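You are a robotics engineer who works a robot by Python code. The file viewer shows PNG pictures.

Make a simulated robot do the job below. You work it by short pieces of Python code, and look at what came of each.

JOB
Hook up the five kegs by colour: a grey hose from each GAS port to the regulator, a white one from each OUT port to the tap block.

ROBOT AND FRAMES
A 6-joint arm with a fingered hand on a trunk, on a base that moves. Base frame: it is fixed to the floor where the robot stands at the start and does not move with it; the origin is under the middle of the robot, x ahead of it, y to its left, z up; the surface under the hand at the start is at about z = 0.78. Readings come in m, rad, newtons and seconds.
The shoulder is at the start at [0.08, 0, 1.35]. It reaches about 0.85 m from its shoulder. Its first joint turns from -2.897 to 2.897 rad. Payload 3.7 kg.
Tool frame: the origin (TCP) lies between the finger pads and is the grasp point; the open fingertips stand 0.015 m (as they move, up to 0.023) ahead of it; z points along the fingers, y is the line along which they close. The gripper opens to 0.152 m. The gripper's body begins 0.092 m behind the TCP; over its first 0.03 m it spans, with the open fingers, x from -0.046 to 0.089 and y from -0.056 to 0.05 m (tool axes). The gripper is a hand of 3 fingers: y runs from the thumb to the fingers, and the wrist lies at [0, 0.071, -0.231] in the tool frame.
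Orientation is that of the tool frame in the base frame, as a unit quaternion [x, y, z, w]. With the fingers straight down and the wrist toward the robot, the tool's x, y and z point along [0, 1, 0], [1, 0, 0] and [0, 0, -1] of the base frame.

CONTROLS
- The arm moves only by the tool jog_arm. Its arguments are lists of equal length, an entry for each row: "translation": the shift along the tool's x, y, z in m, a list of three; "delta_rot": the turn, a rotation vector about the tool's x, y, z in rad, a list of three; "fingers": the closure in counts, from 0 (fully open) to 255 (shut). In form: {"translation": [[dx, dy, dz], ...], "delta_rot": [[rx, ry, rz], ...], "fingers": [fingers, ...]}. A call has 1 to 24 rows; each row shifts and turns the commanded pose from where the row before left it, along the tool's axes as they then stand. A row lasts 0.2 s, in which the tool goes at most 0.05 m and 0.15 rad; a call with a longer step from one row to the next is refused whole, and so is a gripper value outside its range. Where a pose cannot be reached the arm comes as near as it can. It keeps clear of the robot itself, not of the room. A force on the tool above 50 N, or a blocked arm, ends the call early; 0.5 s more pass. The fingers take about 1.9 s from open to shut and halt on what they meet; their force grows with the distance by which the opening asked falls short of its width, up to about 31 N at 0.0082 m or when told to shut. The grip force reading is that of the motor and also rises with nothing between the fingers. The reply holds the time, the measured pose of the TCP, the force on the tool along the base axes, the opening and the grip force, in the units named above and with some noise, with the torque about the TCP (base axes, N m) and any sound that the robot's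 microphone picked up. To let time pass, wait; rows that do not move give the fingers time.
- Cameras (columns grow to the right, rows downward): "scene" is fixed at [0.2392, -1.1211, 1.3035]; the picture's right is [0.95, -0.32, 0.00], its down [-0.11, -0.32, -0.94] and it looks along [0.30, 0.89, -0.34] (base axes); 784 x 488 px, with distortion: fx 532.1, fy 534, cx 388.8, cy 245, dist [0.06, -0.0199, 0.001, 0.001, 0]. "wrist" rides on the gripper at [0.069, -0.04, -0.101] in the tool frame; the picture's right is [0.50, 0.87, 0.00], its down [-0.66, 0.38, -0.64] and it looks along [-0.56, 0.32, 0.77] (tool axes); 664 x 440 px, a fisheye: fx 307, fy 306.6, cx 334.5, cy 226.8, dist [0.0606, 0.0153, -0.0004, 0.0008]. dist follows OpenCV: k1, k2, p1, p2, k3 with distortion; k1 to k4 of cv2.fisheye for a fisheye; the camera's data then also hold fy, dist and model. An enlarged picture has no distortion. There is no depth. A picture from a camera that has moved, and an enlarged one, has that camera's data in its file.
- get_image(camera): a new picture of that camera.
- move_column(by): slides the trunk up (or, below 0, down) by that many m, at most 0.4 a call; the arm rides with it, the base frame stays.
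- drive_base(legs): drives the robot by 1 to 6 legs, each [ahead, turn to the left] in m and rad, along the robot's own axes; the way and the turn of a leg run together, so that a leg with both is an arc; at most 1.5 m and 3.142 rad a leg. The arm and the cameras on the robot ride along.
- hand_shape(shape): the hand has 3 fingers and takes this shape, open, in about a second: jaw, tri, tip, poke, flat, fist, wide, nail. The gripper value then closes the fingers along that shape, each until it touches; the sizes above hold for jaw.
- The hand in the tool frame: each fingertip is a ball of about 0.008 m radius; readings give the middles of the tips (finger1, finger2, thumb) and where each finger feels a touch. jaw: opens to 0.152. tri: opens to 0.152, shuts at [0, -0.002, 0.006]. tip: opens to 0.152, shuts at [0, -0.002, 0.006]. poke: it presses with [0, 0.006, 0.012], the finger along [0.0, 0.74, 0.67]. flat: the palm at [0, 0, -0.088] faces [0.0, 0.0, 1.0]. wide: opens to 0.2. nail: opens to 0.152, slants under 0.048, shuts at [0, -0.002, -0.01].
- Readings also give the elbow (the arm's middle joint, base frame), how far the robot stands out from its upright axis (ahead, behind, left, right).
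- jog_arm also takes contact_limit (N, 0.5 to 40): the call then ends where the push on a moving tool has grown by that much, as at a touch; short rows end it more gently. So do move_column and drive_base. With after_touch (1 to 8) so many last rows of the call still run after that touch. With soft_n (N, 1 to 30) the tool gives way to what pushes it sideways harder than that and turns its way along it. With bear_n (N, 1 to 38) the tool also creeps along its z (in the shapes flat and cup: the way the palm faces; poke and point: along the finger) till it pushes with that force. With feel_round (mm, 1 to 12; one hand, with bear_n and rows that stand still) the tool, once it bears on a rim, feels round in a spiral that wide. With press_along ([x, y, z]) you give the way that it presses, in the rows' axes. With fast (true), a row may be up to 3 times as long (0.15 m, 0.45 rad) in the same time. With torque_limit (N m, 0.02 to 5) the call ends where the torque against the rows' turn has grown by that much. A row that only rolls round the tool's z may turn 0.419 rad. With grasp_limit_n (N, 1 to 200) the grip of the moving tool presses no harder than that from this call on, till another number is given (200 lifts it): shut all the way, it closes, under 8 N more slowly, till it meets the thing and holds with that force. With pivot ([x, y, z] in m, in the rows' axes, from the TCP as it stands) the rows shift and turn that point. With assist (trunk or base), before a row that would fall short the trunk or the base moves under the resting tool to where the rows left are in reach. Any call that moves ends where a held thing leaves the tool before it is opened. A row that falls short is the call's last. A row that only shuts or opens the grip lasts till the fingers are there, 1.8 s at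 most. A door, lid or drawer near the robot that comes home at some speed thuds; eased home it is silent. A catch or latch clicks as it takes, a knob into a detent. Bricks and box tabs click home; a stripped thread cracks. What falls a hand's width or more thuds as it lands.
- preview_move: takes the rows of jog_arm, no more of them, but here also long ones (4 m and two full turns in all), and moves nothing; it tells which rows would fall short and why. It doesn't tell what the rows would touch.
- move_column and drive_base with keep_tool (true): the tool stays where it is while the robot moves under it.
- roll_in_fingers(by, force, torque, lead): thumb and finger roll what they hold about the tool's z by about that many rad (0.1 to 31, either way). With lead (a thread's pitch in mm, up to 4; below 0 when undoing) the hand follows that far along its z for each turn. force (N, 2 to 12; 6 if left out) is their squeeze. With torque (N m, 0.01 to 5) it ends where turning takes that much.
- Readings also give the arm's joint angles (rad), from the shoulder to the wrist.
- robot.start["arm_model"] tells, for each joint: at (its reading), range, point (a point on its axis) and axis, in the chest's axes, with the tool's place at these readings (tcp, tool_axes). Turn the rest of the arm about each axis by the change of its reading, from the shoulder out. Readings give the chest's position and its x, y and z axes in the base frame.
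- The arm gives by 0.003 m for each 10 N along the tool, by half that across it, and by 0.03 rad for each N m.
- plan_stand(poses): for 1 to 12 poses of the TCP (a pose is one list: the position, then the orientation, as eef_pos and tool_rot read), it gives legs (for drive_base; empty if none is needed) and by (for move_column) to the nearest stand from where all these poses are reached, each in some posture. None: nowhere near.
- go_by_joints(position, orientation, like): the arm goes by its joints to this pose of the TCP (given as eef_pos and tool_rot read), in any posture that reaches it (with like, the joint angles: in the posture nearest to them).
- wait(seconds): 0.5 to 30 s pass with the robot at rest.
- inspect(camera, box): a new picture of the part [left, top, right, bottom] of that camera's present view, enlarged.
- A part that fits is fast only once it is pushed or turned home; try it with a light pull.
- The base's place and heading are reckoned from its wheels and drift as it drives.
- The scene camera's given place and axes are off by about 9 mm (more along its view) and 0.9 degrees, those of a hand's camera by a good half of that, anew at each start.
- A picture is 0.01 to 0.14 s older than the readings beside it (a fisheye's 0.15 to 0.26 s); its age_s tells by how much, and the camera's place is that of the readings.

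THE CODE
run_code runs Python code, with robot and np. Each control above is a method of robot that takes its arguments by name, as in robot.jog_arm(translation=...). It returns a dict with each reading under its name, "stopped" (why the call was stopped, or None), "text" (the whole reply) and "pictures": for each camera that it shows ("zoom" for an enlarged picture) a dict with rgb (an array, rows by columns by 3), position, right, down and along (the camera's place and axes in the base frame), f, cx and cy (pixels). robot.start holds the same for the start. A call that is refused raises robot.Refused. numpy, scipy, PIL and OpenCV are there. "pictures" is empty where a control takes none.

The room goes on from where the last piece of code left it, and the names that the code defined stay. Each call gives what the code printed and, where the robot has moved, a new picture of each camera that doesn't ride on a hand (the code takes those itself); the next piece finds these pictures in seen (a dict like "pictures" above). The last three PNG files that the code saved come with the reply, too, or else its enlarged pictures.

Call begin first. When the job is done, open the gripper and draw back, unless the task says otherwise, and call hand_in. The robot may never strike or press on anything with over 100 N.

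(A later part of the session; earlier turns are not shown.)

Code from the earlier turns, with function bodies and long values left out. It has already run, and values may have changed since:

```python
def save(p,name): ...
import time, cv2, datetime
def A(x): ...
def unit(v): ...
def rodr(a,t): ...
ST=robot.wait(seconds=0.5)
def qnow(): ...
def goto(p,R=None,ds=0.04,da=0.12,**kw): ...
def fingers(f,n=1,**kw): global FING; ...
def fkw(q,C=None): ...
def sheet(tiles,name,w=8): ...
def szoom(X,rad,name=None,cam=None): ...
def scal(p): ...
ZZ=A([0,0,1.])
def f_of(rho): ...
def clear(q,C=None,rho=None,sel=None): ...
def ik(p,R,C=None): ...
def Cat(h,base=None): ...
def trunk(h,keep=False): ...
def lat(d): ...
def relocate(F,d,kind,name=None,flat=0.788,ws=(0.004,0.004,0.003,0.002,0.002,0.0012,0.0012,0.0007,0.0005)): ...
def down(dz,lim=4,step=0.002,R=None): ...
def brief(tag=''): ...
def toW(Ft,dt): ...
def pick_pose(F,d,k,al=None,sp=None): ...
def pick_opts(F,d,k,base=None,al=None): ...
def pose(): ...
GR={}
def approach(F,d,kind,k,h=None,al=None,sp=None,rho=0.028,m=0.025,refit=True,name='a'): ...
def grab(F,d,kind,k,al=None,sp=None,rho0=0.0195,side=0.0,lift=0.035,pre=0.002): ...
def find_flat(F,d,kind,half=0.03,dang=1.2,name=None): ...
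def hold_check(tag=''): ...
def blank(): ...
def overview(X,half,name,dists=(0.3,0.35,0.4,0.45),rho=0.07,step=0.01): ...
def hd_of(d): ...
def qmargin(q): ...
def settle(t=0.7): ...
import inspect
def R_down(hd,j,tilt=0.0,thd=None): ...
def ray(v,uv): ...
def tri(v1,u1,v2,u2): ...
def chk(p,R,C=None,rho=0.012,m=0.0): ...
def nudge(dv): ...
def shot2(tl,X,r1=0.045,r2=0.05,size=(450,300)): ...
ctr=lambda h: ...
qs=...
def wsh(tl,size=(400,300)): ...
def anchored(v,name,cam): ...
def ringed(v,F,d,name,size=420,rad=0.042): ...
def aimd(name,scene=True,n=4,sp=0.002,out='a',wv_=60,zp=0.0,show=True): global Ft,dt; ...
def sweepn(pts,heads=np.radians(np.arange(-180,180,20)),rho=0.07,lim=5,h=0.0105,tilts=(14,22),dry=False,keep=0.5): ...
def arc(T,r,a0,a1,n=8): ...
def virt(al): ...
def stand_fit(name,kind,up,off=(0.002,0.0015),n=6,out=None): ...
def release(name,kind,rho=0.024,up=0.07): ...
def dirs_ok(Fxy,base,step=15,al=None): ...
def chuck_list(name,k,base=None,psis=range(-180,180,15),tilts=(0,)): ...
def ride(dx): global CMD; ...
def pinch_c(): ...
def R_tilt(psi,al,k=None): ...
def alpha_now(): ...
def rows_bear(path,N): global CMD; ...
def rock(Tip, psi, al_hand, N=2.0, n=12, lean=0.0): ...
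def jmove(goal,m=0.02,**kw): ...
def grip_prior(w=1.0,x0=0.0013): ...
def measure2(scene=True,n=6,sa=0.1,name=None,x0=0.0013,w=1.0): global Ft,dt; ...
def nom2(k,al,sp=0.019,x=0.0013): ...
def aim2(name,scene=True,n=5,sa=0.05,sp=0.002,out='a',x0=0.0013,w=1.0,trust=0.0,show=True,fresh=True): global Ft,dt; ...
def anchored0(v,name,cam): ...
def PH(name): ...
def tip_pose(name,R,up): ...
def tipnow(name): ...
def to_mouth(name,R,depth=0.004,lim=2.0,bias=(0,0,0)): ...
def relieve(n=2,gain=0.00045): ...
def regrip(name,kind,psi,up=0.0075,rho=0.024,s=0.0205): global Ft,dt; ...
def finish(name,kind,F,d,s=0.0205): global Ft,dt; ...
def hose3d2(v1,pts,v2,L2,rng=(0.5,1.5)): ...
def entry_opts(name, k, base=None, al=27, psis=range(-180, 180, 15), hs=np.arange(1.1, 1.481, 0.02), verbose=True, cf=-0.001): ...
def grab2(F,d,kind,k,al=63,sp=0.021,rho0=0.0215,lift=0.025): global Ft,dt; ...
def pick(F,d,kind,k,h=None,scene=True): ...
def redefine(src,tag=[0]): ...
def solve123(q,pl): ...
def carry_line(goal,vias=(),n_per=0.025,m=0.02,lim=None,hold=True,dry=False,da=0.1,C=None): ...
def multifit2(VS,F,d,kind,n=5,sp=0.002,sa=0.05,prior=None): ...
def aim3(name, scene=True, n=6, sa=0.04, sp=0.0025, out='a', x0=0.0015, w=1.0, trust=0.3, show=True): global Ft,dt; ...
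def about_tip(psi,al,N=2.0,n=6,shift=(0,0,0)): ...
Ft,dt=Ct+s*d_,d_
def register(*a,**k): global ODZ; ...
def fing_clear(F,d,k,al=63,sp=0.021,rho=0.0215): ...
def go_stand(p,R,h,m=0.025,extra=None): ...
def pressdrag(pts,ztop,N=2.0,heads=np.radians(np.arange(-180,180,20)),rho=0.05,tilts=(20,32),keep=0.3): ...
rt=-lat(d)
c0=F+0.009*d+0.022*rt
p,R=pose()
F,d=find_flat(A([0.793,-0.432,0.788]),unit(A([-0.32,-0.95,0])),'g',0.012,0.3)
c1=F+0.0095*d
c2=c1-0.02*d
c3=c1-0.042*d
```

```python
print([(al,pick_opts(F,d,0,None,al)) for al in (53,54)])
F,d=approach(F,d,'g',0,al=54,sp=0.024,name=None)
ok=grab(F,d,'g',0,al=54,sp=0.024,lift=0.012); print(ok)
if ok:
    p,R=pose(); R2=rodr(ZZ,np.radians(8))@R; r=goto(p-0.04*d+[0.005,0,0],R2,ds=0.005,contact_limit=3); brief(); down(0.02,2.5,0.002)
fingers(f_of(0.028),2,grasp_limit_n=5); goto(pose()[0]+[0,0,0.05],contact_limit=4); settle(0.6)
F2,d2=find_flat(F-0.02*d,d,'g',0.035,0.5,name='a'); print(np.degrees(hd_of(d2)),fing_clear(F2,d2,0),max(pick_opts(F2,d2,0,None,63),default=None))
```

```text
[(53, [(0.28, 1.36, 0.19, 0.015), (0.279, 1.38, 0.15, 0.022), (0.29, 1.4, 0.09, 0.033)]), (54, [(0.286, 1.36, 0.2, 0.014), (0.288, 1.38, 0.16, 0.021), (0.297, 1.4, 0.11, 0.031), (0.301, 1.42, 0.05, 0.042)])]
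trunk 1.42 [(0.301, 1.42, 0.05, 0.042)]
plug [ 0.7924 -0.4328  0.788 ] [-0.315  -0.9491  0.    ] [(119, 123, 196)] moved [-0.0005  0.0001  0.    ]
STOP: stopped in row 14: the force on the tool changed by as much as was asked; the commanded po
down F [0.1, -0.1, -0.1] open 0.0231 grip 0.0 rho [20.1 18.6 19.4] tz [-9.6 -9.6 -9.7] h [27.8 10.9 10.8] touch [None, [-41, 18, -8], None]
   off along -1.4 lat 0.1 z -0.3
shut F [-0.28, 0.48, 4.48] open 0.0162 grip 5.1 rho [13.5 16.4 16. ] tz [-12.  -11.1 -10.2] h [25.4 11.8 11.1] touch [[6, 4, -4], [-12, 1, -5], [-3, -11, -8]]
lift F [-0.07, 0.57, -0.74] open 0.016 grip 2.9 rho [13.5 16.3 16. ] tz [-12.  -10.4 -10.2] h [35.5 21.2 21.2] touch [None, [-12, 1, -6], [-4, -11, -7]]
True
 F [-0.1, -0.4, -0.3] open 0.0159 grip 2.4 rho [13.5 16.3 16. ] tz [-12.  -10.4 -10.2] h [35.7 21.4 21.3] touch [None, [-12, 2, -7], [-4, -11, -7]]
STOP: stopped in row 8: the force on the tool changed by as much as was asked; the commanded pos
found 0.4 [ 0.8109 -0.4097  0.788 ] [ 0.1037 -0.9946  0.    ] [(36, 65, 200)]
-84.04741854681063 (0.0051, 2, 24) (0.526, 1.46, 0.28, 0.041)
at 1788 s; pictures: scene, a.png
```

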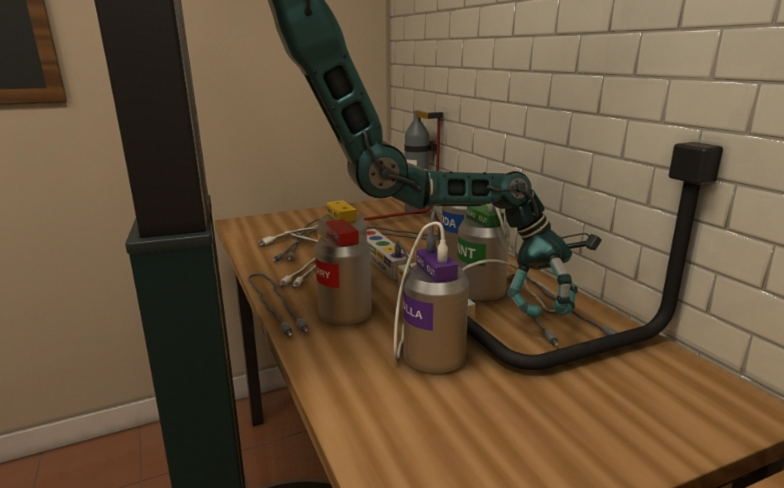

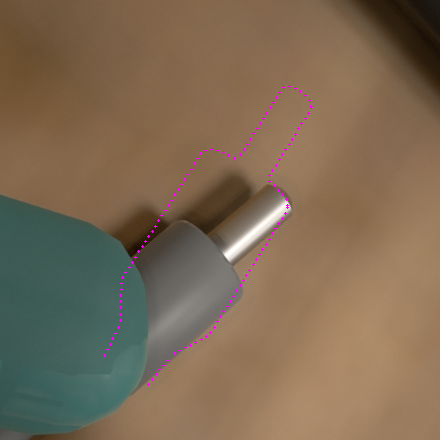

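```python
d2=rodr(ZZ,np.radians(8))@d; F2,d2=relocate(F-0.04*d+[0.005,0,0],d2,'g',name='b'); print(np.degrees(hd_of(d2)),fing_clear(F2,d2,0),pick_opts(F2,d2,0,None,63))
ok=pick(F2,d2,'g',0); print(qnow())
```

```text
plug [ 0.8076 -0.3964  0.788 ] [-0.2025 -0.9793  0.    ] [(123, 124, 197)] moved [-0.0023 -0.0016  0.    ]
-101.68224206825747 (0.0181, 2, 24) [(0.389, 1.36, 0.35, 0.015), (0.419, 1.38, 0.33, 0.02), (0.464, 1.4, 0.32, 0.027), (0.523, 1.42, 0.3, 0.037), (0.569, 1.44, 0.27, 0.05), (0.414, 1.46, 0.11, 0.057)]
trunk 1.44 [(0.569, 1.44, 0.27, 0.05)]
plug [ 0.8081 -0.3981  0.788 ] [-0.2023 -0.9793  0.    ] [(139, 145, 197)] moved [ 0.0004 -0.0017  0.    ]
STOP: stopped in row 19: the force on the tool changed by as much as was asked; the commanded po
down F [0.41, -0.91, 2.26] open 0.0267 grip 0.1 rho [21.9 22.1 20.6] tz [-10.   -9.8 -10. ] h [22.9  7.7  8.6] touch [None, [-24, 8, -2], [-6, -25, -2]]
   off along -0.0 lat 0.0 z -2.6
shut F [0.15, -0.56, 1.64] open 0.0195 grip 3.8 rho [16.5 16.7 17.3] tz [-10.4 -10.6 -10.5] h [20.5  9.1  9.2] touch [[9, 6, -7], [-12, 2, -9], [-4, -12, -9]]
lift F [-0.02, -0.52, -0.17] open 0.0147 grip 7.5 rho [14.4 16.4 15.9] tz [-10.2 -10.4 -10.3] h [45.5 35.3 35.7] touch [[9, 4, -4], [-11, 1, -5], [-6, -11, -4]]
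held True
  fit 81 tip [18.7  8.   9.9] [0.7594 0.3726 0.5333] [(30, 38, 191), (61, 81, 147)] [[0.8, 2.1]]
  fit 79 tip [18.6  8.  10. ] [0.758  0.3719 0.5358] [(29, 37, 191), (60, 80, 148)] [[0.9, 2.1]]
alpha 57.7 side -3.3  sp 19.6  axis offset from pinch (u,v,z) mm [-1.2 -0.6  1.8]
[ 0.124  0.319  1.012 -0.145 -0.747  2.616]
at 1804 s; pictures: scene, b.png, a.png
```

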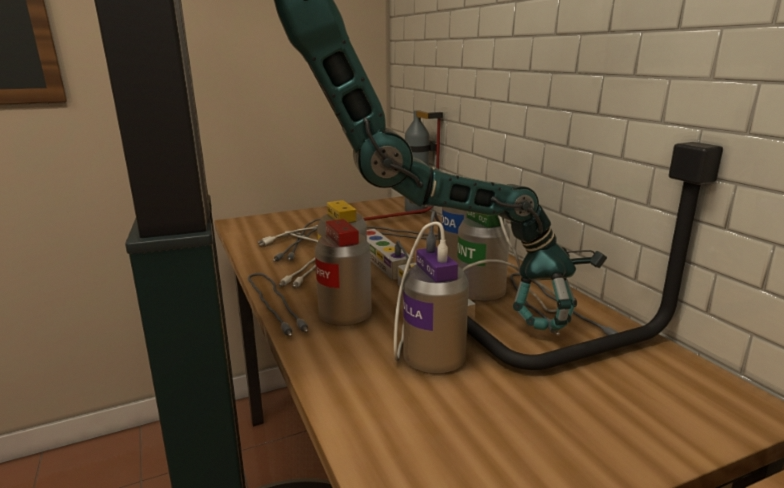

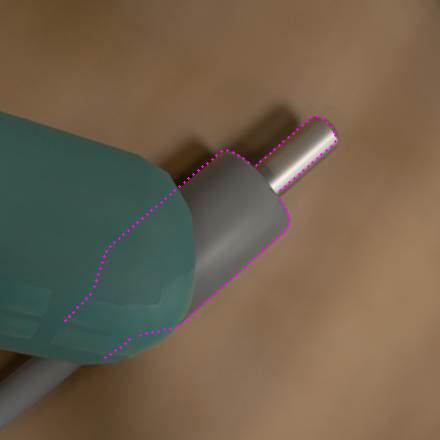

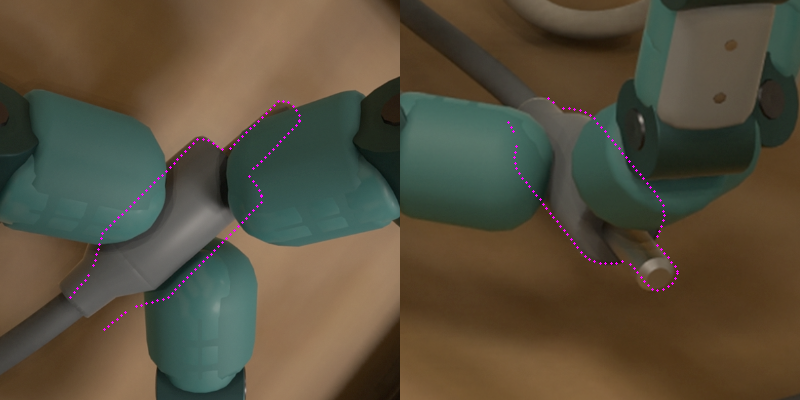

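```python
import inspect,time
blank()
```

```text
at 1804 s; pictures: a.png
```

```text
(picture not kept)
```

```python
blank()
```

```text
at 1804 s; pictures: a.png
```

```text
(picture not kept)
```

```python
blank()
```

```text
at 1804 s; pictures: a.png
```

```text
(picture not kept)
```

```python
settle(0.5); brief('now'); print(ST['fingertips'])
VS=measure2(x0=0.003,w=0.4,name='a'); print(Ft,dt)
```

```text
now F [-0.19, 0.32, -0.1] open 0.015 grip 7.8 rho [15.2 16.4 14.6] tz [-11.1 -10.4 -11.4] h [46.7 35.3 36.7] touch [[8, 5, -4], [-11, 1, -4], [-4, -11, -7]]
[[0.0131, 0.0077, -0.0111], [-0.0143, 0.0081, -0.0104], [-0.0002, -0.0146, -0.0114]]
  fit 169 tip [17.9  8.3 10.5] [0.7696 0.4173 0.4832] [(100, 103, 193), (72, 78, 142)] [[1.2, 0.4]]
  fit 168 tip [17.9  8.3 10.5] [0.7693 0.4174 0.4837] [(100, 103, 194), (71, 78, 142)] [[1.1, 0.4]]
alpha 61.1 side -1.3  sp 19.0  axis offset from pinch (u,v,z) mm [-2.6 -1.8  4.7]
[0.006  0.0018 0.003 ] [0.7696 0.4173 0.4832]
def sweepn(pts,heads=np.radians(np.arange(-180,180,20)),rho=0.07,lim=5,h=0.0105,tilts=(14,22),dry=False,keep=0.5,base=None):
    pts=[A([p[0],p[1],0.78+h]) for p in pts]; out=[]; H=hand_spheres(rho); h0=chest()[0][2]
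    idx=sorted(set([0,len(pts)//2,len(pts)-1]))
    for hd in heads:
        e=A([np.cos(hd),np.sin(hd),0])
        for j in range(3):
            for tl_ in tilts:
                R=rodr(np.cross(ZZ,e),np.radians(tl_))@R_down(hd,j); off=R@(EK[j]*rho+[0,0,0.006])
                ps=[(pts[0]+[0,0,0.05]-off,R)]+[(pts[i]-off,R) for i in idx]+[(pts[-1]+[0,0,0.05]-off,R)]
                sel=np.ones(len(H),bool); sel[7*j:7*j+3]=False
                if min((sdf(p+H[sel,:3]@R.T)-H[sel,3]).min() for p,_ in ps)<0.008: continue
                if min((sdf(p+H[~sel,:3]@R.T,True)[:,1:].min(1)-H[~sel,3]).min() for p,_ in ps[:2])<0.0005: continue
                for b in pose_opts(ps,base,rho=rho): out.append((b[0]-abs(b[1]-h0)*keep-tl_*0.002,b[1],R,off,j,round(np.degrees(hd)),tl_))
at 1806 s; pictures: scene, a.png
```

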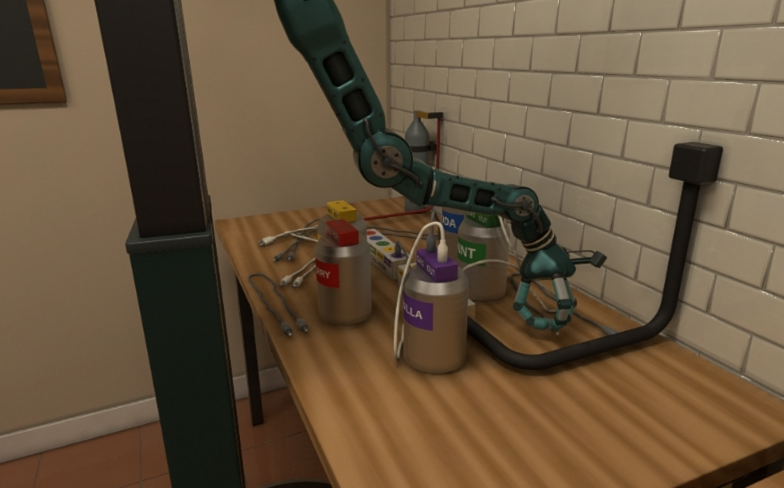

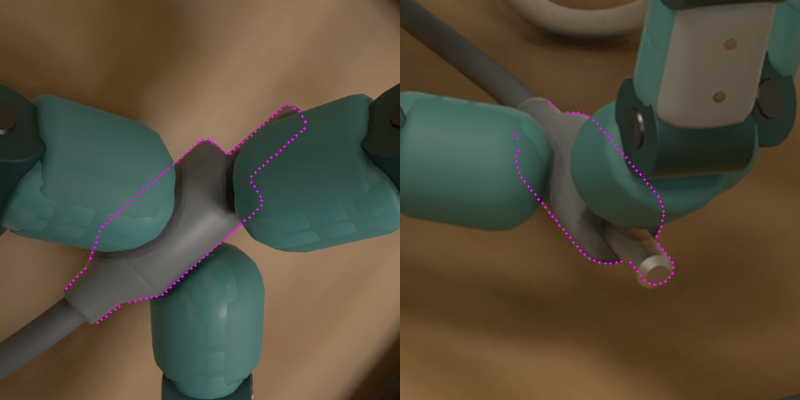

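```python
for i in range(3):
    settle(5); brief('t%d'%i)
VS=measure2(x0=0.004,w=0.4,name='a')
entry_opts('gas_green',0); chuck_list('gas_green',0)
```

```text
t0 F [0.0, -0.05, -0.24] open 0.015 grip 7.7 rho [15.2 16.4 14.6] tz [-11.1 -10.4 -11.4] h [46.7 35.3 36.7] touch [[7, 5, -4], [-11, 1, -5], [-4, -11, -7]]
t1 F [0.07, -0.01, -0.19] open 0.015 grip 7.3 rho [15.2 15.9 14.6] tz [-11.1 -11.  -11.4] h [46.7 36.1 36.7] touch [[8, 5, -4], [-11, 2, -4], [-4, -11, -8]]
t2 F [0.03, 0.01, -0.16] open 0.0149 grip 8.1 rho [15.2 15.5 14.6] tz [-11.1  -9.3 -11.4] h [46.7 34.6 36.7] touch [[8, 5, -4], [-12, 1, -4], [-4, -12, -7]]
  fit 173 tip [17.6  8.2 10.7] [0.7678 0.4169 0.4866] [(104, 108, 193), (72, 78, 141)] [[1.3, 0.2]]
  fit 172 tip [17.7  8.2 10.7] [0.7678 0.4172 0.4862] [(101, 105, 193), (74, 77, 142)] [[1.3, 0.2]]
alpha 60.9 side -1.3  sp 18.8  axis offset from pinch (u,v,z) mm [-2.8 -1.6  5. ]
   0 (0.578, -165, 1.42, 0.003, 0.002, [-0.52, 0.09, 1.98, -0.78, -1.41, -1.83], (1.38, 1.48))
   0 (0.516, -150, 1.42, 0.002, 0.009, [-0.42, 0.04, 2.04, -0.54, -1.23, -2.1], (1.38, 1.48))
   0 (0.484, -135, 1.42, 0.002, 0.009, [-0.3, 0.02, 2.06, -0.22, -1.1, -2.43], (1.38, 1.48))
   0 (0.363, -120, 1.4, 0.002, 0.007, [-0.18, 0.07, 2.09, 0.14, -1.17, -2.79], (1.38, 1.48))
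   0 (0.521, -60, 1.48, -0.0, 0.001, [0.01, 0.35, 1.38, 0.98, -1.51, 2.28], (1.32, 1.48))
   0 (0.436, -45, 1.48, 0.002, 0.008, [-0.0, 0.46, 1.19, 1.01, -1.68, 2.09], (1.4, 1.48))
   0 (0.317, -30, 1.48, 0.002, 0.009, [-0.03, 0.59, 0.97, 0.98, -1.82, 1.88], (1.48, 1.48))
   chuck (0.46, -165, 0, 1.48, 0.17, 0.048, 0.011) [-0.47, 0.31, 1.61, -0.66, -1.64, -2.04]
   chuck (0.57, -150, 0, 1.48, 0.29, 0.047, 0.011) [-0.45, 0.27, 1.68, -0.56, -1.51, -2.27]
   chuck (0.58, -135, 0, 1.48, 0.35, 0.047, 0.011) [-0.41, 0.23, 1.73, -0.42, -1.39, -2.52]
   chuck (0.38, -120, 0, 1.48, 0.1, 0.047, 0.009) [-0.37, 0.2, 1.77, -0.24, -1.31, -2.8]
   chuck (0.49, -45, 0, 1.48, 0.21, 0.048, 0.011) [-0.16, 0.3, 1.63, 0.63, -1.6, 2.11]
   chuck (0.37, -30, 0, 1.48, 0.08, 0.049, 0.011) [-0.15, 0.35, 1.55, 0.7, -1.74, 1.89]
at 1821 s; pictures: scene, a.png
```

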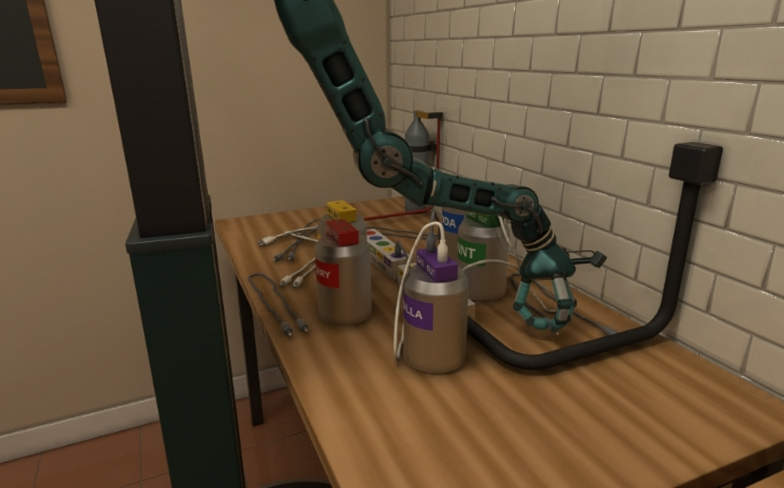

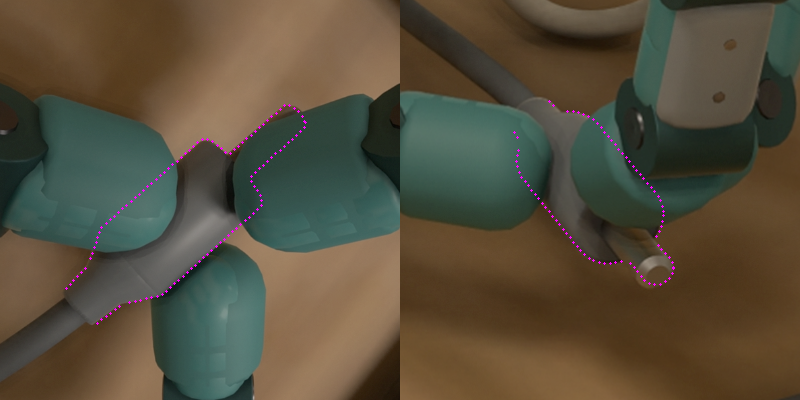

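```python
s=szoom(A([0.83,-0.28,0.86]),0.2); save(s['rgb'],'b.png') if False else None
from PIL import Image
Image.fromarray(s['rgb']).save('b.png')
w=robot.get_image(camera='wrist')['pictures']['wrist']; Image.fromarray(cv2.resize(w['rgb'],None,fx=1.5,fy=1.5)).save('a.png')
```

```text
at 1821 s; pictures: b.png, a.png
```

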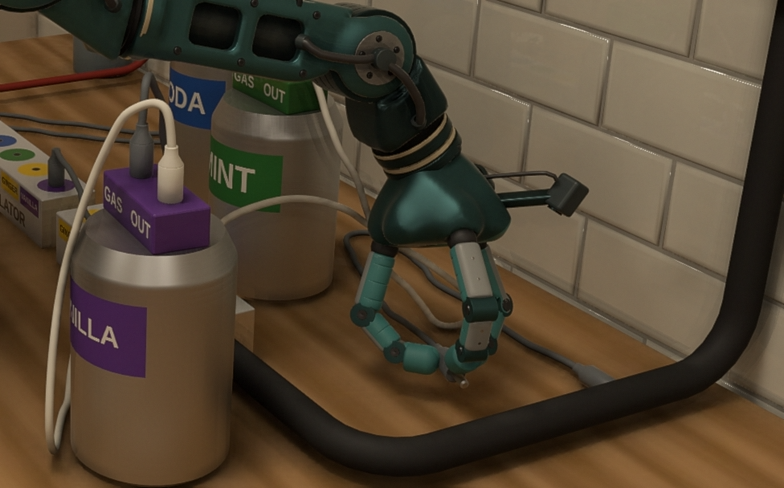

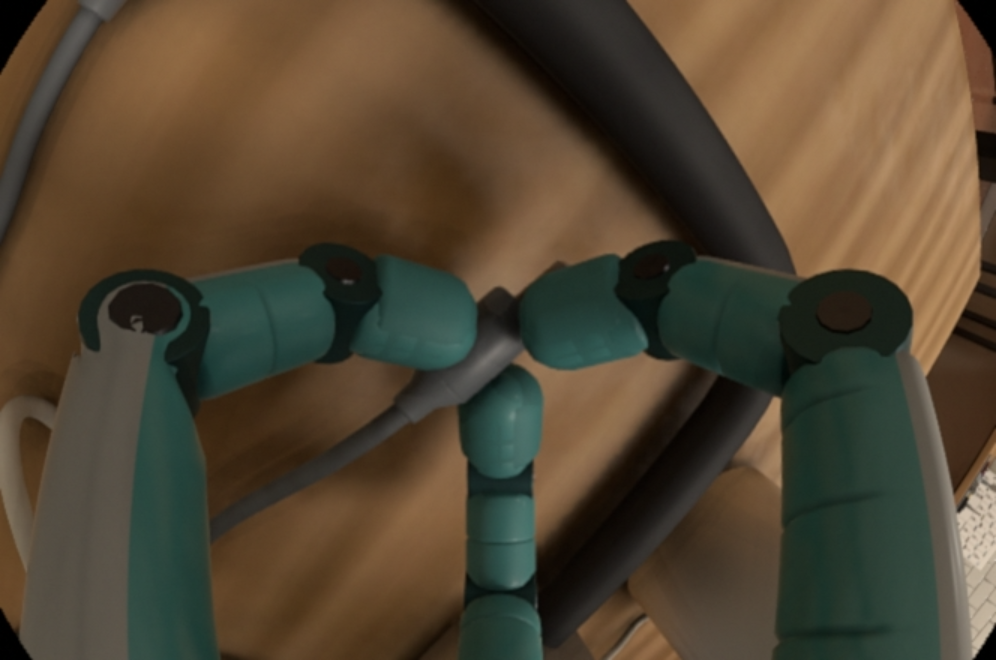

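```python
p,R=pose(); print(p,np.round(R_tilt(np.radians(-102),-27,0)-R,2))
for P,ps,al in [((0.78,-0.45,0.90),-102,-27),((0.72,-0.56,0.96),-102,-27),((0.68,-0.62,1.05),-90,-30),((0.68,-0.62,1.2),-70,-35),((0.70,-0.60,1.35),-60,-40),((0.72,-0.60,1.45),-50,-45),((0.72,-0.60,1.52),-50,-50)]:
    q=ik(A(P),R_tilt(np.radians(ps),al,0)); print(P,ps,al,None if q is None else (q.round(2),round(qmargin(q),2),round(clear(q,None,0.016),3)))
blank()
```

```text
[ 0.8094 -0.3881  0.8099] [[-0.01 -0.   -0.01]
 [-0.    0.01  0.  ]
 [-0.    0.    0.  ]]
(0.78, -0.45, 0.9) -102 -27 (array([ 0.3 ,  0.22,  1.51, -0.01, -1.14,  2.37]), np.float64(0.46), np.float64(0.055))
(0.72, -0.56, 0.96) -102 -27 (array([ 0.64,  0.24,  1.72,  0.19, -1.39,  2.05]), np.float64(0.41), np.float64(0.079))
(0.68, -0.62, 1.05) -90 -30 (array([ 0.86,  0.33,  1.92,  0.37, -1.75,  1.75]), np.float64(0.19), np.float64(0.096))
(0.68, -0.62, 1.2) -70 -35 (array([ 0.95,  0.61,  2.14,  0.68, -2.25,  1.7 ]), np.float64(-0.31), np.float64(0.125))
(0.7, -0.6, 1.35) -60 -40 (array([ 0.92,  1.01,  2.14,  1.04, -2.49,  1.99]), np.float64(-0.54), np.float64(0.233))
(0.72, -0.6, 1.45) -50 -45 (array([ 0.94,  1.28,  1.96,  1.24, -2.48,  2.  ]), np.float64(-0.54), np.float64(0.254))
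(0.72, -0.6, 1.52) -50 -50 (array([ 0.94,  1.44,  1.87,  1.24, -2.48,  2.  ]), np.float64(-0.53), np.float64(0.259))
at 1821 s; pictures: a.png
```

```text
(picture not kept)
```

```python
for h in (1.44,1.48):
  for P,ps in [((0.72,-0.58,1.05),-80),((0.72,-0.60,1.15),-65),((0.74,-0.60,1.25),-55),((0.75,-0.60,1.35),-45),((0.76,-0.60,1.45),-45),((0.76,-0.60,1.52),-45)]:
    o=[]
    for al in (-30,-45,-60,-75,-90,-105):
        q=ik(A(P),R_tilt(np.radians(ps),al,0),Cat(h)); o.append(None if q is None else round(float(qmargin(q)),2))
    print(h,P,ps,o)
blank()
```

```text
1.44 (0.72, -0.58, 1.05) -80 [0.17, 0.35, 0.21, 0.1, 0.02, None]
1.44 (0.72, -0.6, 1.15) -65 [-0.2, -0.02, 0.24, 0.18, 0.37, None]
1.44 (0.74, -0.6, 1.25) -55 [-0.41, -0.3, -0.09, 0.11, 0.57, None]
1.44 (0.75, -0.6, 1.35) -45 [-0.53, -0.45, -0.31, -0.08, 0.66, None]
1.44 (0.76, -0.6, 1.45) -45 [-0.54, -0.49, -0.4, -0.25, 0.69, None]
1.44 (0.76, -0.6, 1.52) -45 [-0.54, -0.5, -0.43, -0.31, 0.69, None]
1.48 (0.72, -0.58, 1.05) -80 [0.3, 0.3, 0.17, 0.08, 0.03, None]
1.48 (0.72, -0.6, 1.15) -65 [-0.1, 0.1, 0.27, 0.12, 0.32, None]
1.48 (0.74, -0.6, 1.25) -55 [-0.35, -0.21, 0.03, 0.17, 0.52, None]
1.48 (0.75, -0.6, 1.35) -45 [-0.5, -0.41, -0.24, 0.02, 0.66, None]
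1.48 (0.76, -0.6, 1.45) -45 [-0.54, -0.48, -0.37, -0.19, 0.68, None]
1.48 (0.76, -0.6, 1.52) -45 [-0.54, -0.5, -0.42, -0.28, 0.71, None]
at 1821 s; pictures: a.png
```

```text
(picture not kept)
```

```python
def R_out(psi,t,k=None,thd=None):
    # finger k toward heading psi (deg), fingers tilted by t deg toward heading thd
    k=GR['k'] if k is None else k; thd=psi if thd is None else thd; e=A([np.cos(np.radians(thd)),np.sin(np.radians(thd)),0])
    return rodr(np.cross(ZZ,e),-np.radians(t))@R_down(np.radians(psi),k)
print(np.round(R_out(-102,27)-pose()[1],2))
for h in (1.48,):
  for P,ps in [((0.72,-0.58,1.05),-80),((0.72,-0.60,1.15),-65),((0.74,-0.60,1.25),-55),((0.75,-0.60,1.35),-45),((0.76,-0.60,1.45),-45),((0.76,-0.60,1.52),-45)]:
    o=[]
    for t in (30,45,60,75,90,105,120):
        q=ik(A(P),R_out(ps,t),Cat(h)); o.append(None if q is None else round(float(qmargin(q)),2))
    print(h,P,ps,o, ik(A(P),R_out(ps,90),Cat(h)).round(2))
blank()
```

```text
[[-0.01 -0.   -0.01]
 [-0.    0.01  0.  ]
 [-0.    0.    0.  ]]
1.48 (0.72, -0.58, 1.05) -80 [0.3, 0.3, 0.17, 0.08, 0.07, -0.16, 0.13] [ 0.43 -0.09  1.6  -0.86 -0.42  2.08]
1.48 (0.72, -0.6, 1.15) -65 [-0.1, 0.1, 0.27, 0.12, 0.02, -0.0, 0.07] [ 0.71 -0.14  2.02  0.33 -0.68  0.82]
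1.48 (0.74, -0.6, 1.25) -55 [-0.35, -0.21, 0.03, 0.17, 0.16, 0.08, 0.08] [ 0.82  0.02  2.27  0.52 -1.14  0.75]
1.48 (0.75, -0.6, 1.35) -45 [-0.5, -0.41, -0.24, 0.02, 0.11, 0.21, 0.19] [ 0.94  0.3   2.39  0.74 -1.57  0.84]
1.48 (0.76, -0.6, 1.45) -45 [-0.54, -0.48, -0.37, -0.19, 0.08, 0.09, 0.21] [ 0.91  0.64  2.43  0.75 -1.84  1.1 ]
1.48 (0.76, -0.6, 1.52) -45 [-0.54, -0.5, -0.42, -0.28, -0.05, 0.07, 0.14] [ 0.91  0.89  2.39  0.8  -1.99  1.26]
at 1821 s; pictures: a.png
```

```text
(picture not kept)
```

```python
goto(A([0.80,-0.41,0.86]),R_out(-102,27),ds=0.012); hold_check(); brief('1')
goto(A([0.77,-0.48,0.90]),R_out(-100,27),ds=0.015); hold_check(); brief('2')
trunk(1.48); 
goto(A([0.72,-0.60,0.98]),R_out(-90,32),ds=0.015); settle(0.5); hold_check(); brief('3')
Image.fromarray(szoom(A([0.80,-0.42,0.88]),0.25)['rgb']).save('a.png')
```

```text
1 F [-0.8, 0.3, 0.0] open 0.0148 grip 8.1 rho [15.2 16.8 14.6] tz [-11.1 -10.5 -11.4] h [96.9 85.7 86.9] touch [[7, 6, -4], [-11, 1, -4], [-4, -12, -7]]
2 F [0.1, 0.2, -0.7] open 0.0148 grip 8.5 rho [13.9 16.8 14.6] tz [-10.8 -10.5 -11.4] h [135.4 125.  126.1] touch [[8, 4, -5], [-11, 1, -4], [-4, -11, -8]]
3 F [-0.4, 0.28, -0.09] open 0.0147 grip 7.4 rho [13.7 16.8 14.6] tz [-10.6 -10.5 -11.4] h [214.6 202.9 204.2] touch [[8, 6, -4], [-11, 2, -4], [-4, -10, -8]]
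at 1829 s; pictures: scene, a.png
```

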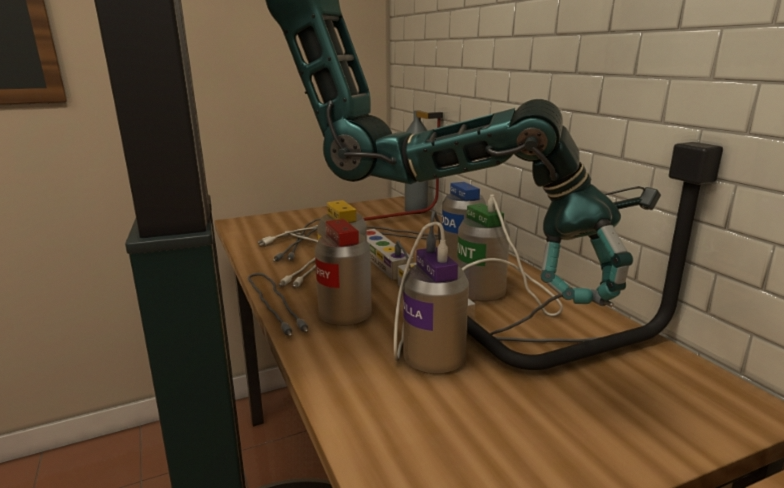

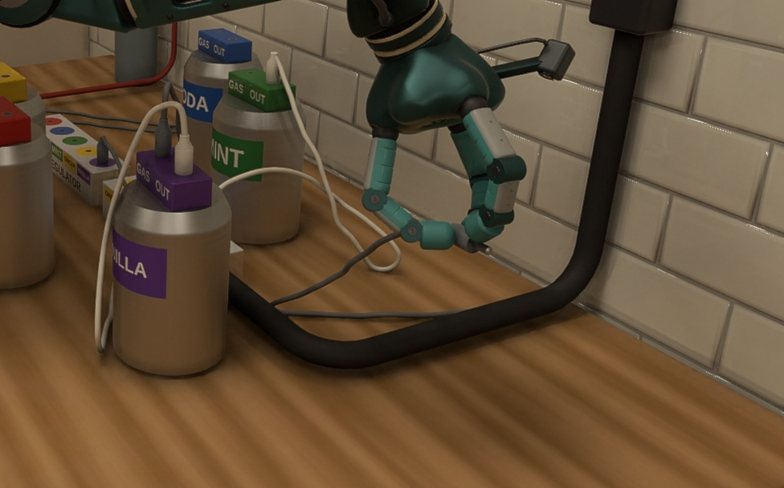

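```python
wp=[((0.74,-0.60,1.10),-75,48),((0.76,-0.60,1.22),-60,66),((0.79,-0.60,1.34),-48,82),((0.80,-0.58,1.46),-42,95)]
for P,ps,t in wp:
    g=(A(P),R_out(ps,t)); q=ik(*g); print(q.round(2),round(qmargin(q),2),round(clear(q,None,0.016),3))
for P,ps,t in wp:
    r=goto(A(P),R_out(ps,t),ds=0.015,da=0.05); hold_check(); assert not r['stopped']
settle(2); brief('up')
Image.fromarray(szoom(A([0.76,-0.52,1.0]),0.3)['rgb']).save('a.png')
```

```text
[ 0.69  0.22  1.99  0.26 -1.53  1.48] 0.39 0.12
[ 0.73  0.26  2.24  0.37 -1.63  1.19] 0.27 0.119
[ 0.79  0.42  2.31  0.56 -1.67  1.01] 0.19 0.125
[ 0.8   0.62  2.39  0.67 -1.72  1.01] 0.12 0.152
up F [-0.01, 0.09, -0.55] open 0.0145 grip 7.8 rho [14.  15.6 14.6] tz [-10.7  -9.4 -11.4] h [692.5 670.8 671.1] touch [[7, 5, -5], [-11, 1, -3], [-3, -10, -9]]
at 1840 s; pictures: scene, a.png
```

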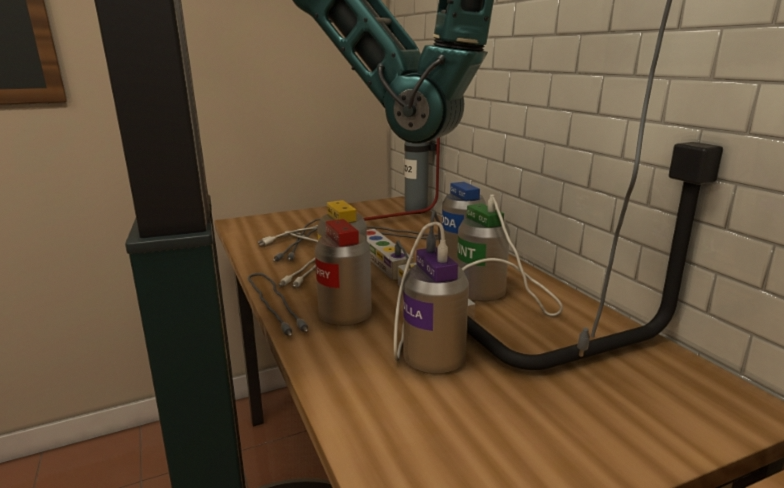

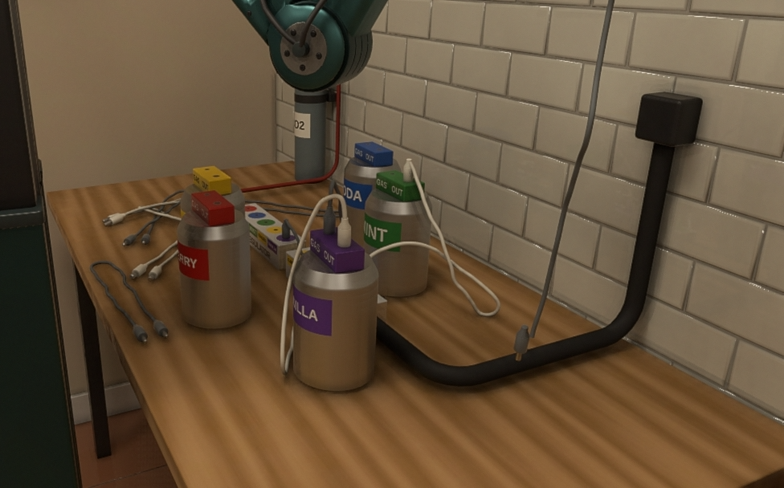

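```python
z=robot.inspect(camera='scene',box=[540,300,640,370])['pictures']['zoom']; Image.fromarray(z['rgb']).save('a.png')
print(ray(scal(z),A([340,300.])) if False else '')
F,d=toW(Ft,dt); print(F,d)
```

```text
[ 0.8033 -0.5806  1.4656] [ 0.3173 -0.2598  0.9121]
at 1843 s; pictures: a.png
```

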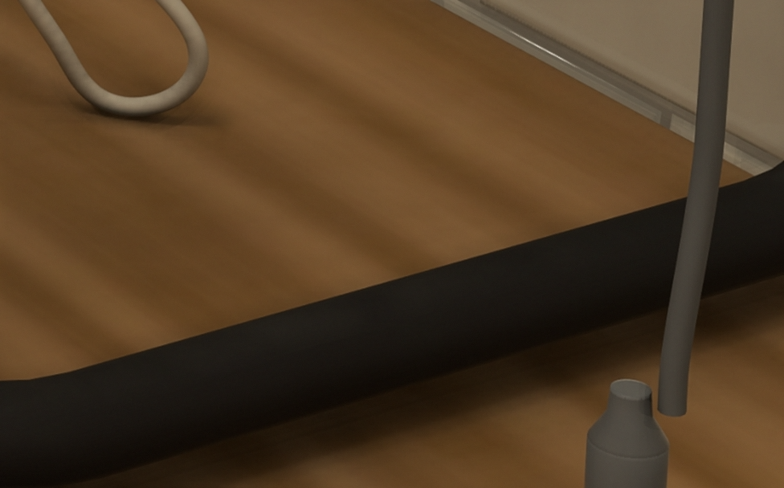

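```python
ims=[]
for i in range(4):
    settle(3); z=robot.inspect(camera='scene',box=[540,300,680,390])['pictures']['zoom']; ims.append(cv2.resize(z['rgb'],(500,311),interpolation=cv2.INTER_AREA))
brief(); sheet(ims,'a.png',2)
```

```text
F [-0.09, 0.02, -0.43] open 0.0146 grip 7.4 rho [14.  15.1 14.6] tz [-10.7 -10.1 -11.4] h [692.5 671.2 671.1] touch [[8, 4, -5], [-11, 1, -2], [-3, -10, -8]]
at 1859 s; pictures: scene, a.png
```

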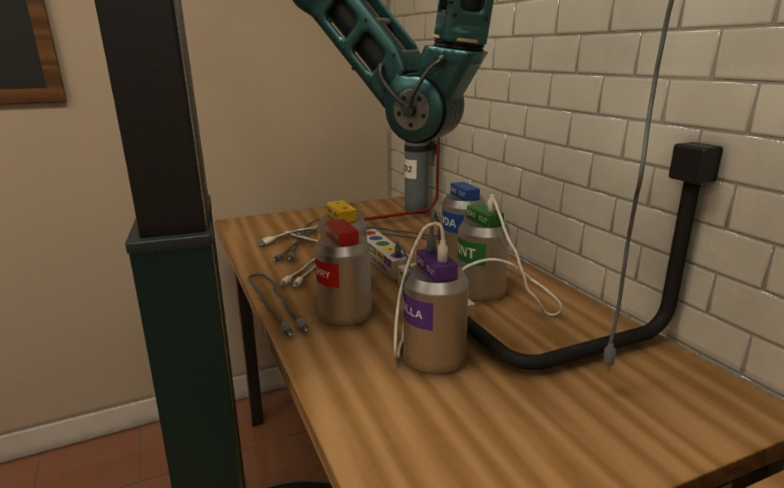

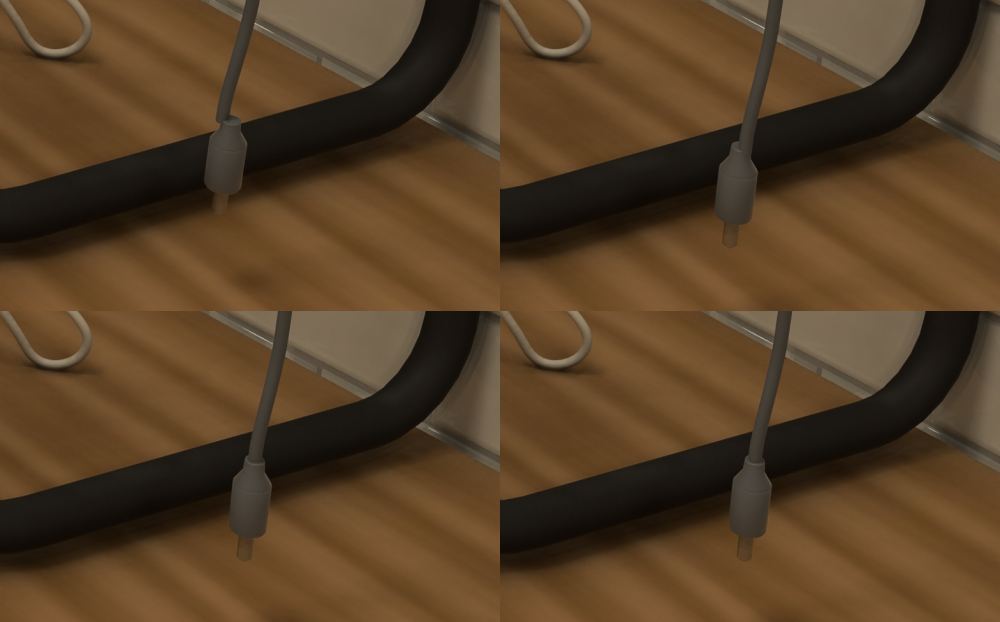

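```python
ride(-0.07); settle(3)
NAME='gas_green'
entry_opts(NAME,0,psis=[-75,-60,-45,-30]); chuck_list(NAME,0,psis=[-75,-60,-45,-30])
PSI=np.radians(-45); Rv=R_tilt(PSI,33); g=tip_pose(NAME,Rv,0.045); print(pose()[0],g[0],ik(*g))
qs=carry_line(g,vias=[(0.735,-0.56,1.42),(0.74,-0.47,1.36),(0.75,-0.33,1.26),(0.77,-0.2,1.14)],dry=True)
for q in qs: p,R=fkw(q); print(p.round(2),q.round(2),(R@dt).round(2))
```

```text
ride clearance 0.15251604338598515
None {} [ 0.2328 -0.2499 -0.0137]
   0 (0.521, -60, 1.48, -0.0, 0.001, [0.01, 0.6, 0.95, 1.0, -1.41, 2.13], (1.24, 1.48))
   0 (0.473, -45, 1.44, 0.002, 0.008, [-0.0, 0.74, 0.84, 1.0, -1.63, 2.02], (1.32, 1.46))
   chuck (0.58, -45, 0, 1.48, 0.31, 0.048, 0.011) [-0.14, 0.51, 1.28, 0.64, -1.5, 2.01]
   chuck (0.48, -30, 0, 1.48, 0.19, 0.049, 0.011) [-0.13, 0.57, 1.17, 0.69, -1.63, 1.77]
[ 0.731  -0.5794  1.46  ] [ 0.7776 -0.1203  1.0399] [ 0.0289  0.8376  0.6275  1.0708 -1.6468  1.9729]
Traceback (most recent call last):
  File "code279", line 5, in <module>
    qs=carry_line(g,vias=[(0.735,-0.56,1.42),(0.74,-0.47,1.36),(0.75,-0.33,1.26),(0.77,-0.2,1.14)],dry=True)
  File "code235", line 31, in carry_line
    assert new,('no route at',at(t).round(3),i,N); layer=new; layers.append(layer)
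           ^^^
AssertionError: ('no route at', array([ 0.778, -0.12 ,  1.04 ]), 14, 14)
at 1864 s; pictures: scene
```

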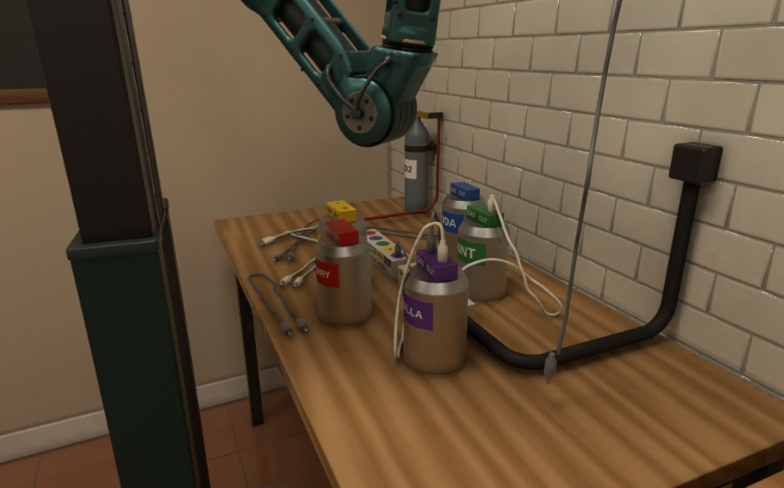

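```python
wp=[((0.735,-0.575,1.43),-42,92),((0.74,-0.50,1.385),-42,86),((0.75,-0.42,1.31),-42,72),((0.76,-0.33,1.22),-42,52),((0.765,-0.25,1.16),-42,30)]
for P,ps,t in wp:
    g=(A(P),R_out(ps,t)); q=ik(*g); print(q.round(2),round(qmargin(q),2),round(clear(q,None,0.016),3)); assert qmargin(q)>0
for P,ps,t in wp:
    r=goto(A(P),R_out(ps,t),ds=0.012,da=0.06); hold_check(); assert not r['stopped']
settle(1); brief('laid')
Image.fromarray(szoom(A([0.74,-0.42,0.95]),0.28)['rgb']).save('a.png')
for h in (1.40,1.44,1.48):
    q=ik(*tip_pose(NAME,Rv,0.045),Cat(h)); print(h,q.round(2),qmargin(q))
```

```text
[ 0.78  0.56  2.37  0.65 -1.7   1.  ] 0.13 0.168
[ 0.56  0.44  2.51  0.46 -1.79  1.11] -0.01 0.148
Traceback (most recent call last):
  File "code280", line 3, in <module>
    g=(A(P),R_out(ps,t)); q=ik(*g); print(q.round(2),round(qmargin(q),2),round(clear(q,None,0.016),3)); assert qmargin(q)>0
                                                                                                               ^^^^^^^^^^^^
AssertionError
at 1864 s; pictures: none, as the robot has not moved
```

```python
wp=[((0.735,-0.575,1.43),-42,92),((0.77,-0.51,1.39),-42,84),((0.79,-0.43,1.32),-42,70),((0.79,-0.34,1.23),-42,50),((0.78,-0.25,1.16),-42,25)]
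for P,ps,t in wp:
    g=(A(P),R_out(ps,t)); q=ik(*g); print(q.round(2),round(qmargin(q),2),round(clear(q,None,0.016),3)); assert qmargin(q)>0
for P,ps,t in wp:
    r=goto(A(P),R_out(ps,t),ds=0.012,da=0.06); hold_check(); assert not r['stopped']
settle(1); brief('laid')
Image.fromarray(szoom(A([0.74,-0.42,0.95]),0.28)['rgb']).save('a.png')
for h in (1.40,1.44,1.48):
    q=ik(*tip_pose(NAME,Rv,0.045),Cat(h)); print(h,q.round(2),qmargin(q))
```

```text
[ 0.78  0.56  2.37  0.65 -1.7   1.  ] 0.13 0.168
[ 0.54  0.53  2.4   0.43 -1.78  1.12] 0.11 0.15
[ 0.28  0.48  2.36  0.26 -1.88  1.31] 0.06 0.142
[ 0.08  0.44  2.24  0.24 -1.96  1.59] -0.02 0.142
Traceback (most recent call last):
  File "code281", line 3, in <module>
    g=(A(P),R_out(ps,t)); q=ik(*g); print(q.round(2),round(qmargin(q),2),round(clear(q,None,0.016),3)); assert qmargin(q)>0
                                                                                                               ^^^^^^^^^^^^
AssertionError
at 1864 s; pictures: none, as the robot has not moved
```

```python
wp=[((0.735,-0.575,1.43),-42,92),((0.77,-0.51,1.39),-42,86),((0.79,-0.43,1.32),-42,75),((0.79,-0.34,1.22),-42,58),((0.79,-0.27,1.14),-42,42)]
for P,ps,t in wp:
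    g=(A(P),R_out(ps,t)); q=ik(*g); print(q.round(2),round(qmargin(q),2),round(clear(q,None,0.016),3)); assert qmargin(q)>0
for P,ps,t in wp:
    r=goto(A(P),R_out(ps,t),ds=0.012,da=0.06); hold_check(); assert not r['stopped']
settle(1); brief('laid')
Image.fromarray(szoom(A([0.74,-0.42,0.95]),0.28)['rgb']).save('a.png')
for h in (1.40,1.44,1.48):
    q=ik(*tip_pose(NAME,Rv,0.045),Cat(h)); print(h,q.round(2),qmargin(q))
```

```text
[ 0.78  0.56  2.37  0.65 -1.7   1.  ] 0.13 0.168
[ 0.53  0.5   2.4   0.43 -1.73  1.09] 0.11 0.148
[ 0.27  0.41  2.38  0.22 -1.76  1.25] 0.12 0.142
[ 0.04  0.32  2.27  0.13 -1.78  1.5 ] 0.17 0.143
[-0.08  0.32  2.08  0.2  -1.75  1.72] 0.2 0.124
laid F [-0.05, 0.01, -0.07] open 0.0145 grip 8.3 rho [14.  15.1 14.6] tz [-10.7 -10.1 -11.4] h [377.9 363.1 363.9] touch [[8, 2, -7], [-11, 2, -3], [-3, -10, -8]]
1.4 [ 0.03  0.81  0.99  1.12 -1.8   2.27] 0.14620205259236307
1.44 [ 0.03  0.8   0.85  1.09 -1.73  2.14] 0.21286787299716137
1.48 [ 0.03  0.84  0.62  1.07 -1.64  1.97] 0.23888929797675607
at 1879 s; pictures: scene, a.png
```

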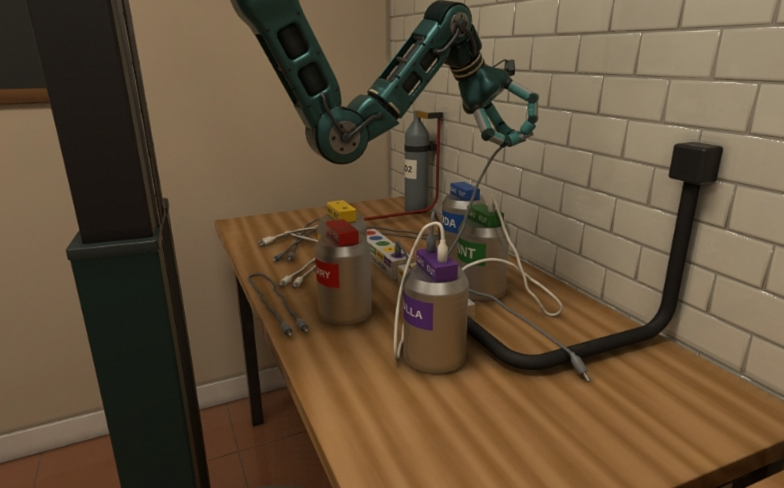

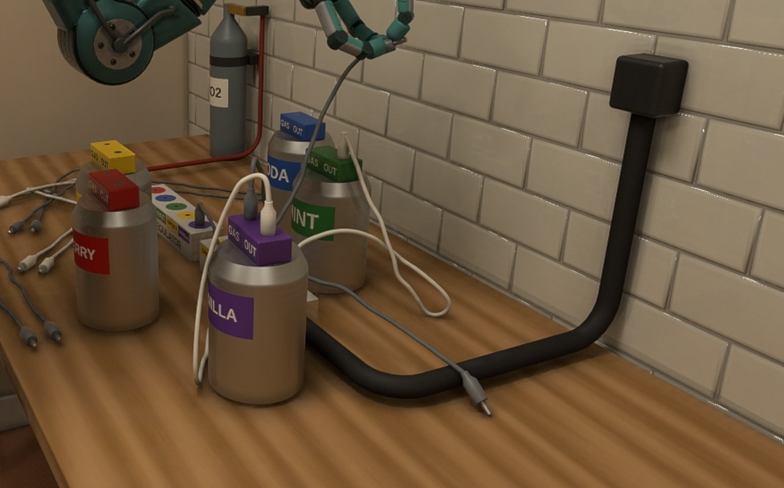

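```python
trunk(1.46)
g=tip_pose(NAME,Rv,0.045)
carry_line(g,vias=[(0.78,-0.17,1.09)],n_per=0.015,da=0.06)
settle(1); brief('hover')
Image.fromarray(szoom(A([0.74,-0.32,0.95]),0.28)['rgb']).save('b.png')
e=aim3(NAME,x0=0.005,w=0.4)
```

```text
Traceback (most recent call last):
  File "code283", line 3, in <module>
    carry_line(g,vias=[(0.78,-0.17,1.09)],n_per=0.015,da=0.06)
    ~~~~~~~~~~^^^^^^^^^^^^^^^^^^^^^^^^^^^^^^^^^^^^^^^^^^^^^^^^
  File "code235", line 31, in carry_line
    assert new,('no route at',at(t).round(3),i,N); layer=new; layers.append(layer)
           ^^^
AssertionError: ('no route at', array([ 0.778, -0.12 ,  1.04 ]), 4, 4)
at 1883 s; pictures: scene
```

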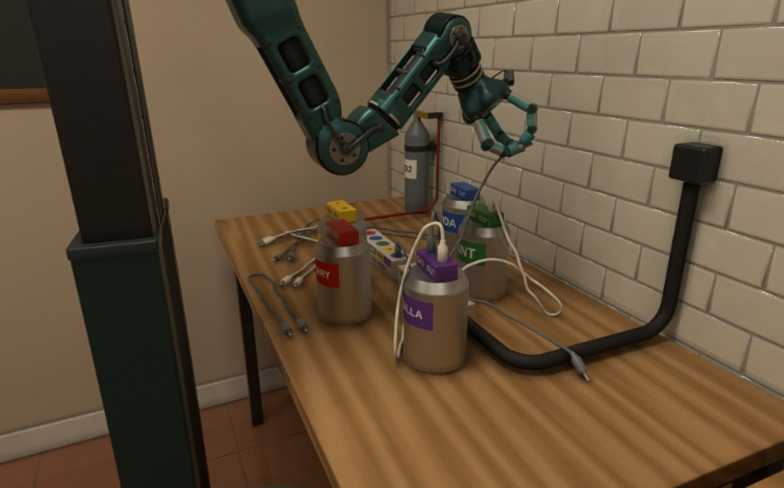

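```python
src=inspect.getsource(carry_line).replace("np.abs(q1-q0)[3:].max()/0.22","np.abs(q1-q0).max()/0.17"); redefine(src)
g=tip_pose(NAME,Rv,0.045)
carry_line(g,vias=[(0.78,-0.17,1.09)],n_per=0.015,da=0.06)
settle(1); brief('hover')
Image.fromarray(szoom(A([0.74,-0.32,0.95]),0.28)['rgb']).save('b.png')
e=aim3(NAME,x0=0.005,w=0.4)
```

```text
carry: clearance 0.019 margin 0.08 7 q5 [-1.7, -1.7, -1.9, -1.9]
hover F [-0.03, 0.05, -0.42] open 0.0139 grip 7.2 rho [13.8 15.  15.3] tz [-10.2 -10.2  -9.7] h [260.5 271.8 271.5] touch [[7, 2, -5], [-11, 1, -4], [-3, -11, -6]]
alpha 66.9 side 1.2  sp 15.3  axis offset from pinch (u,v,z) mm [-2.3 -0.8  5.5]
   [(58, 79, 193), (38, 69, 197)] [[1.2, 1.0]] fresh  hole [ 1.9 -0.   0. ] tip-hole [-3.1 -0.2 47.4] tilt 33.7
at 1896 s; pictures: scene, b.png, a.png
```

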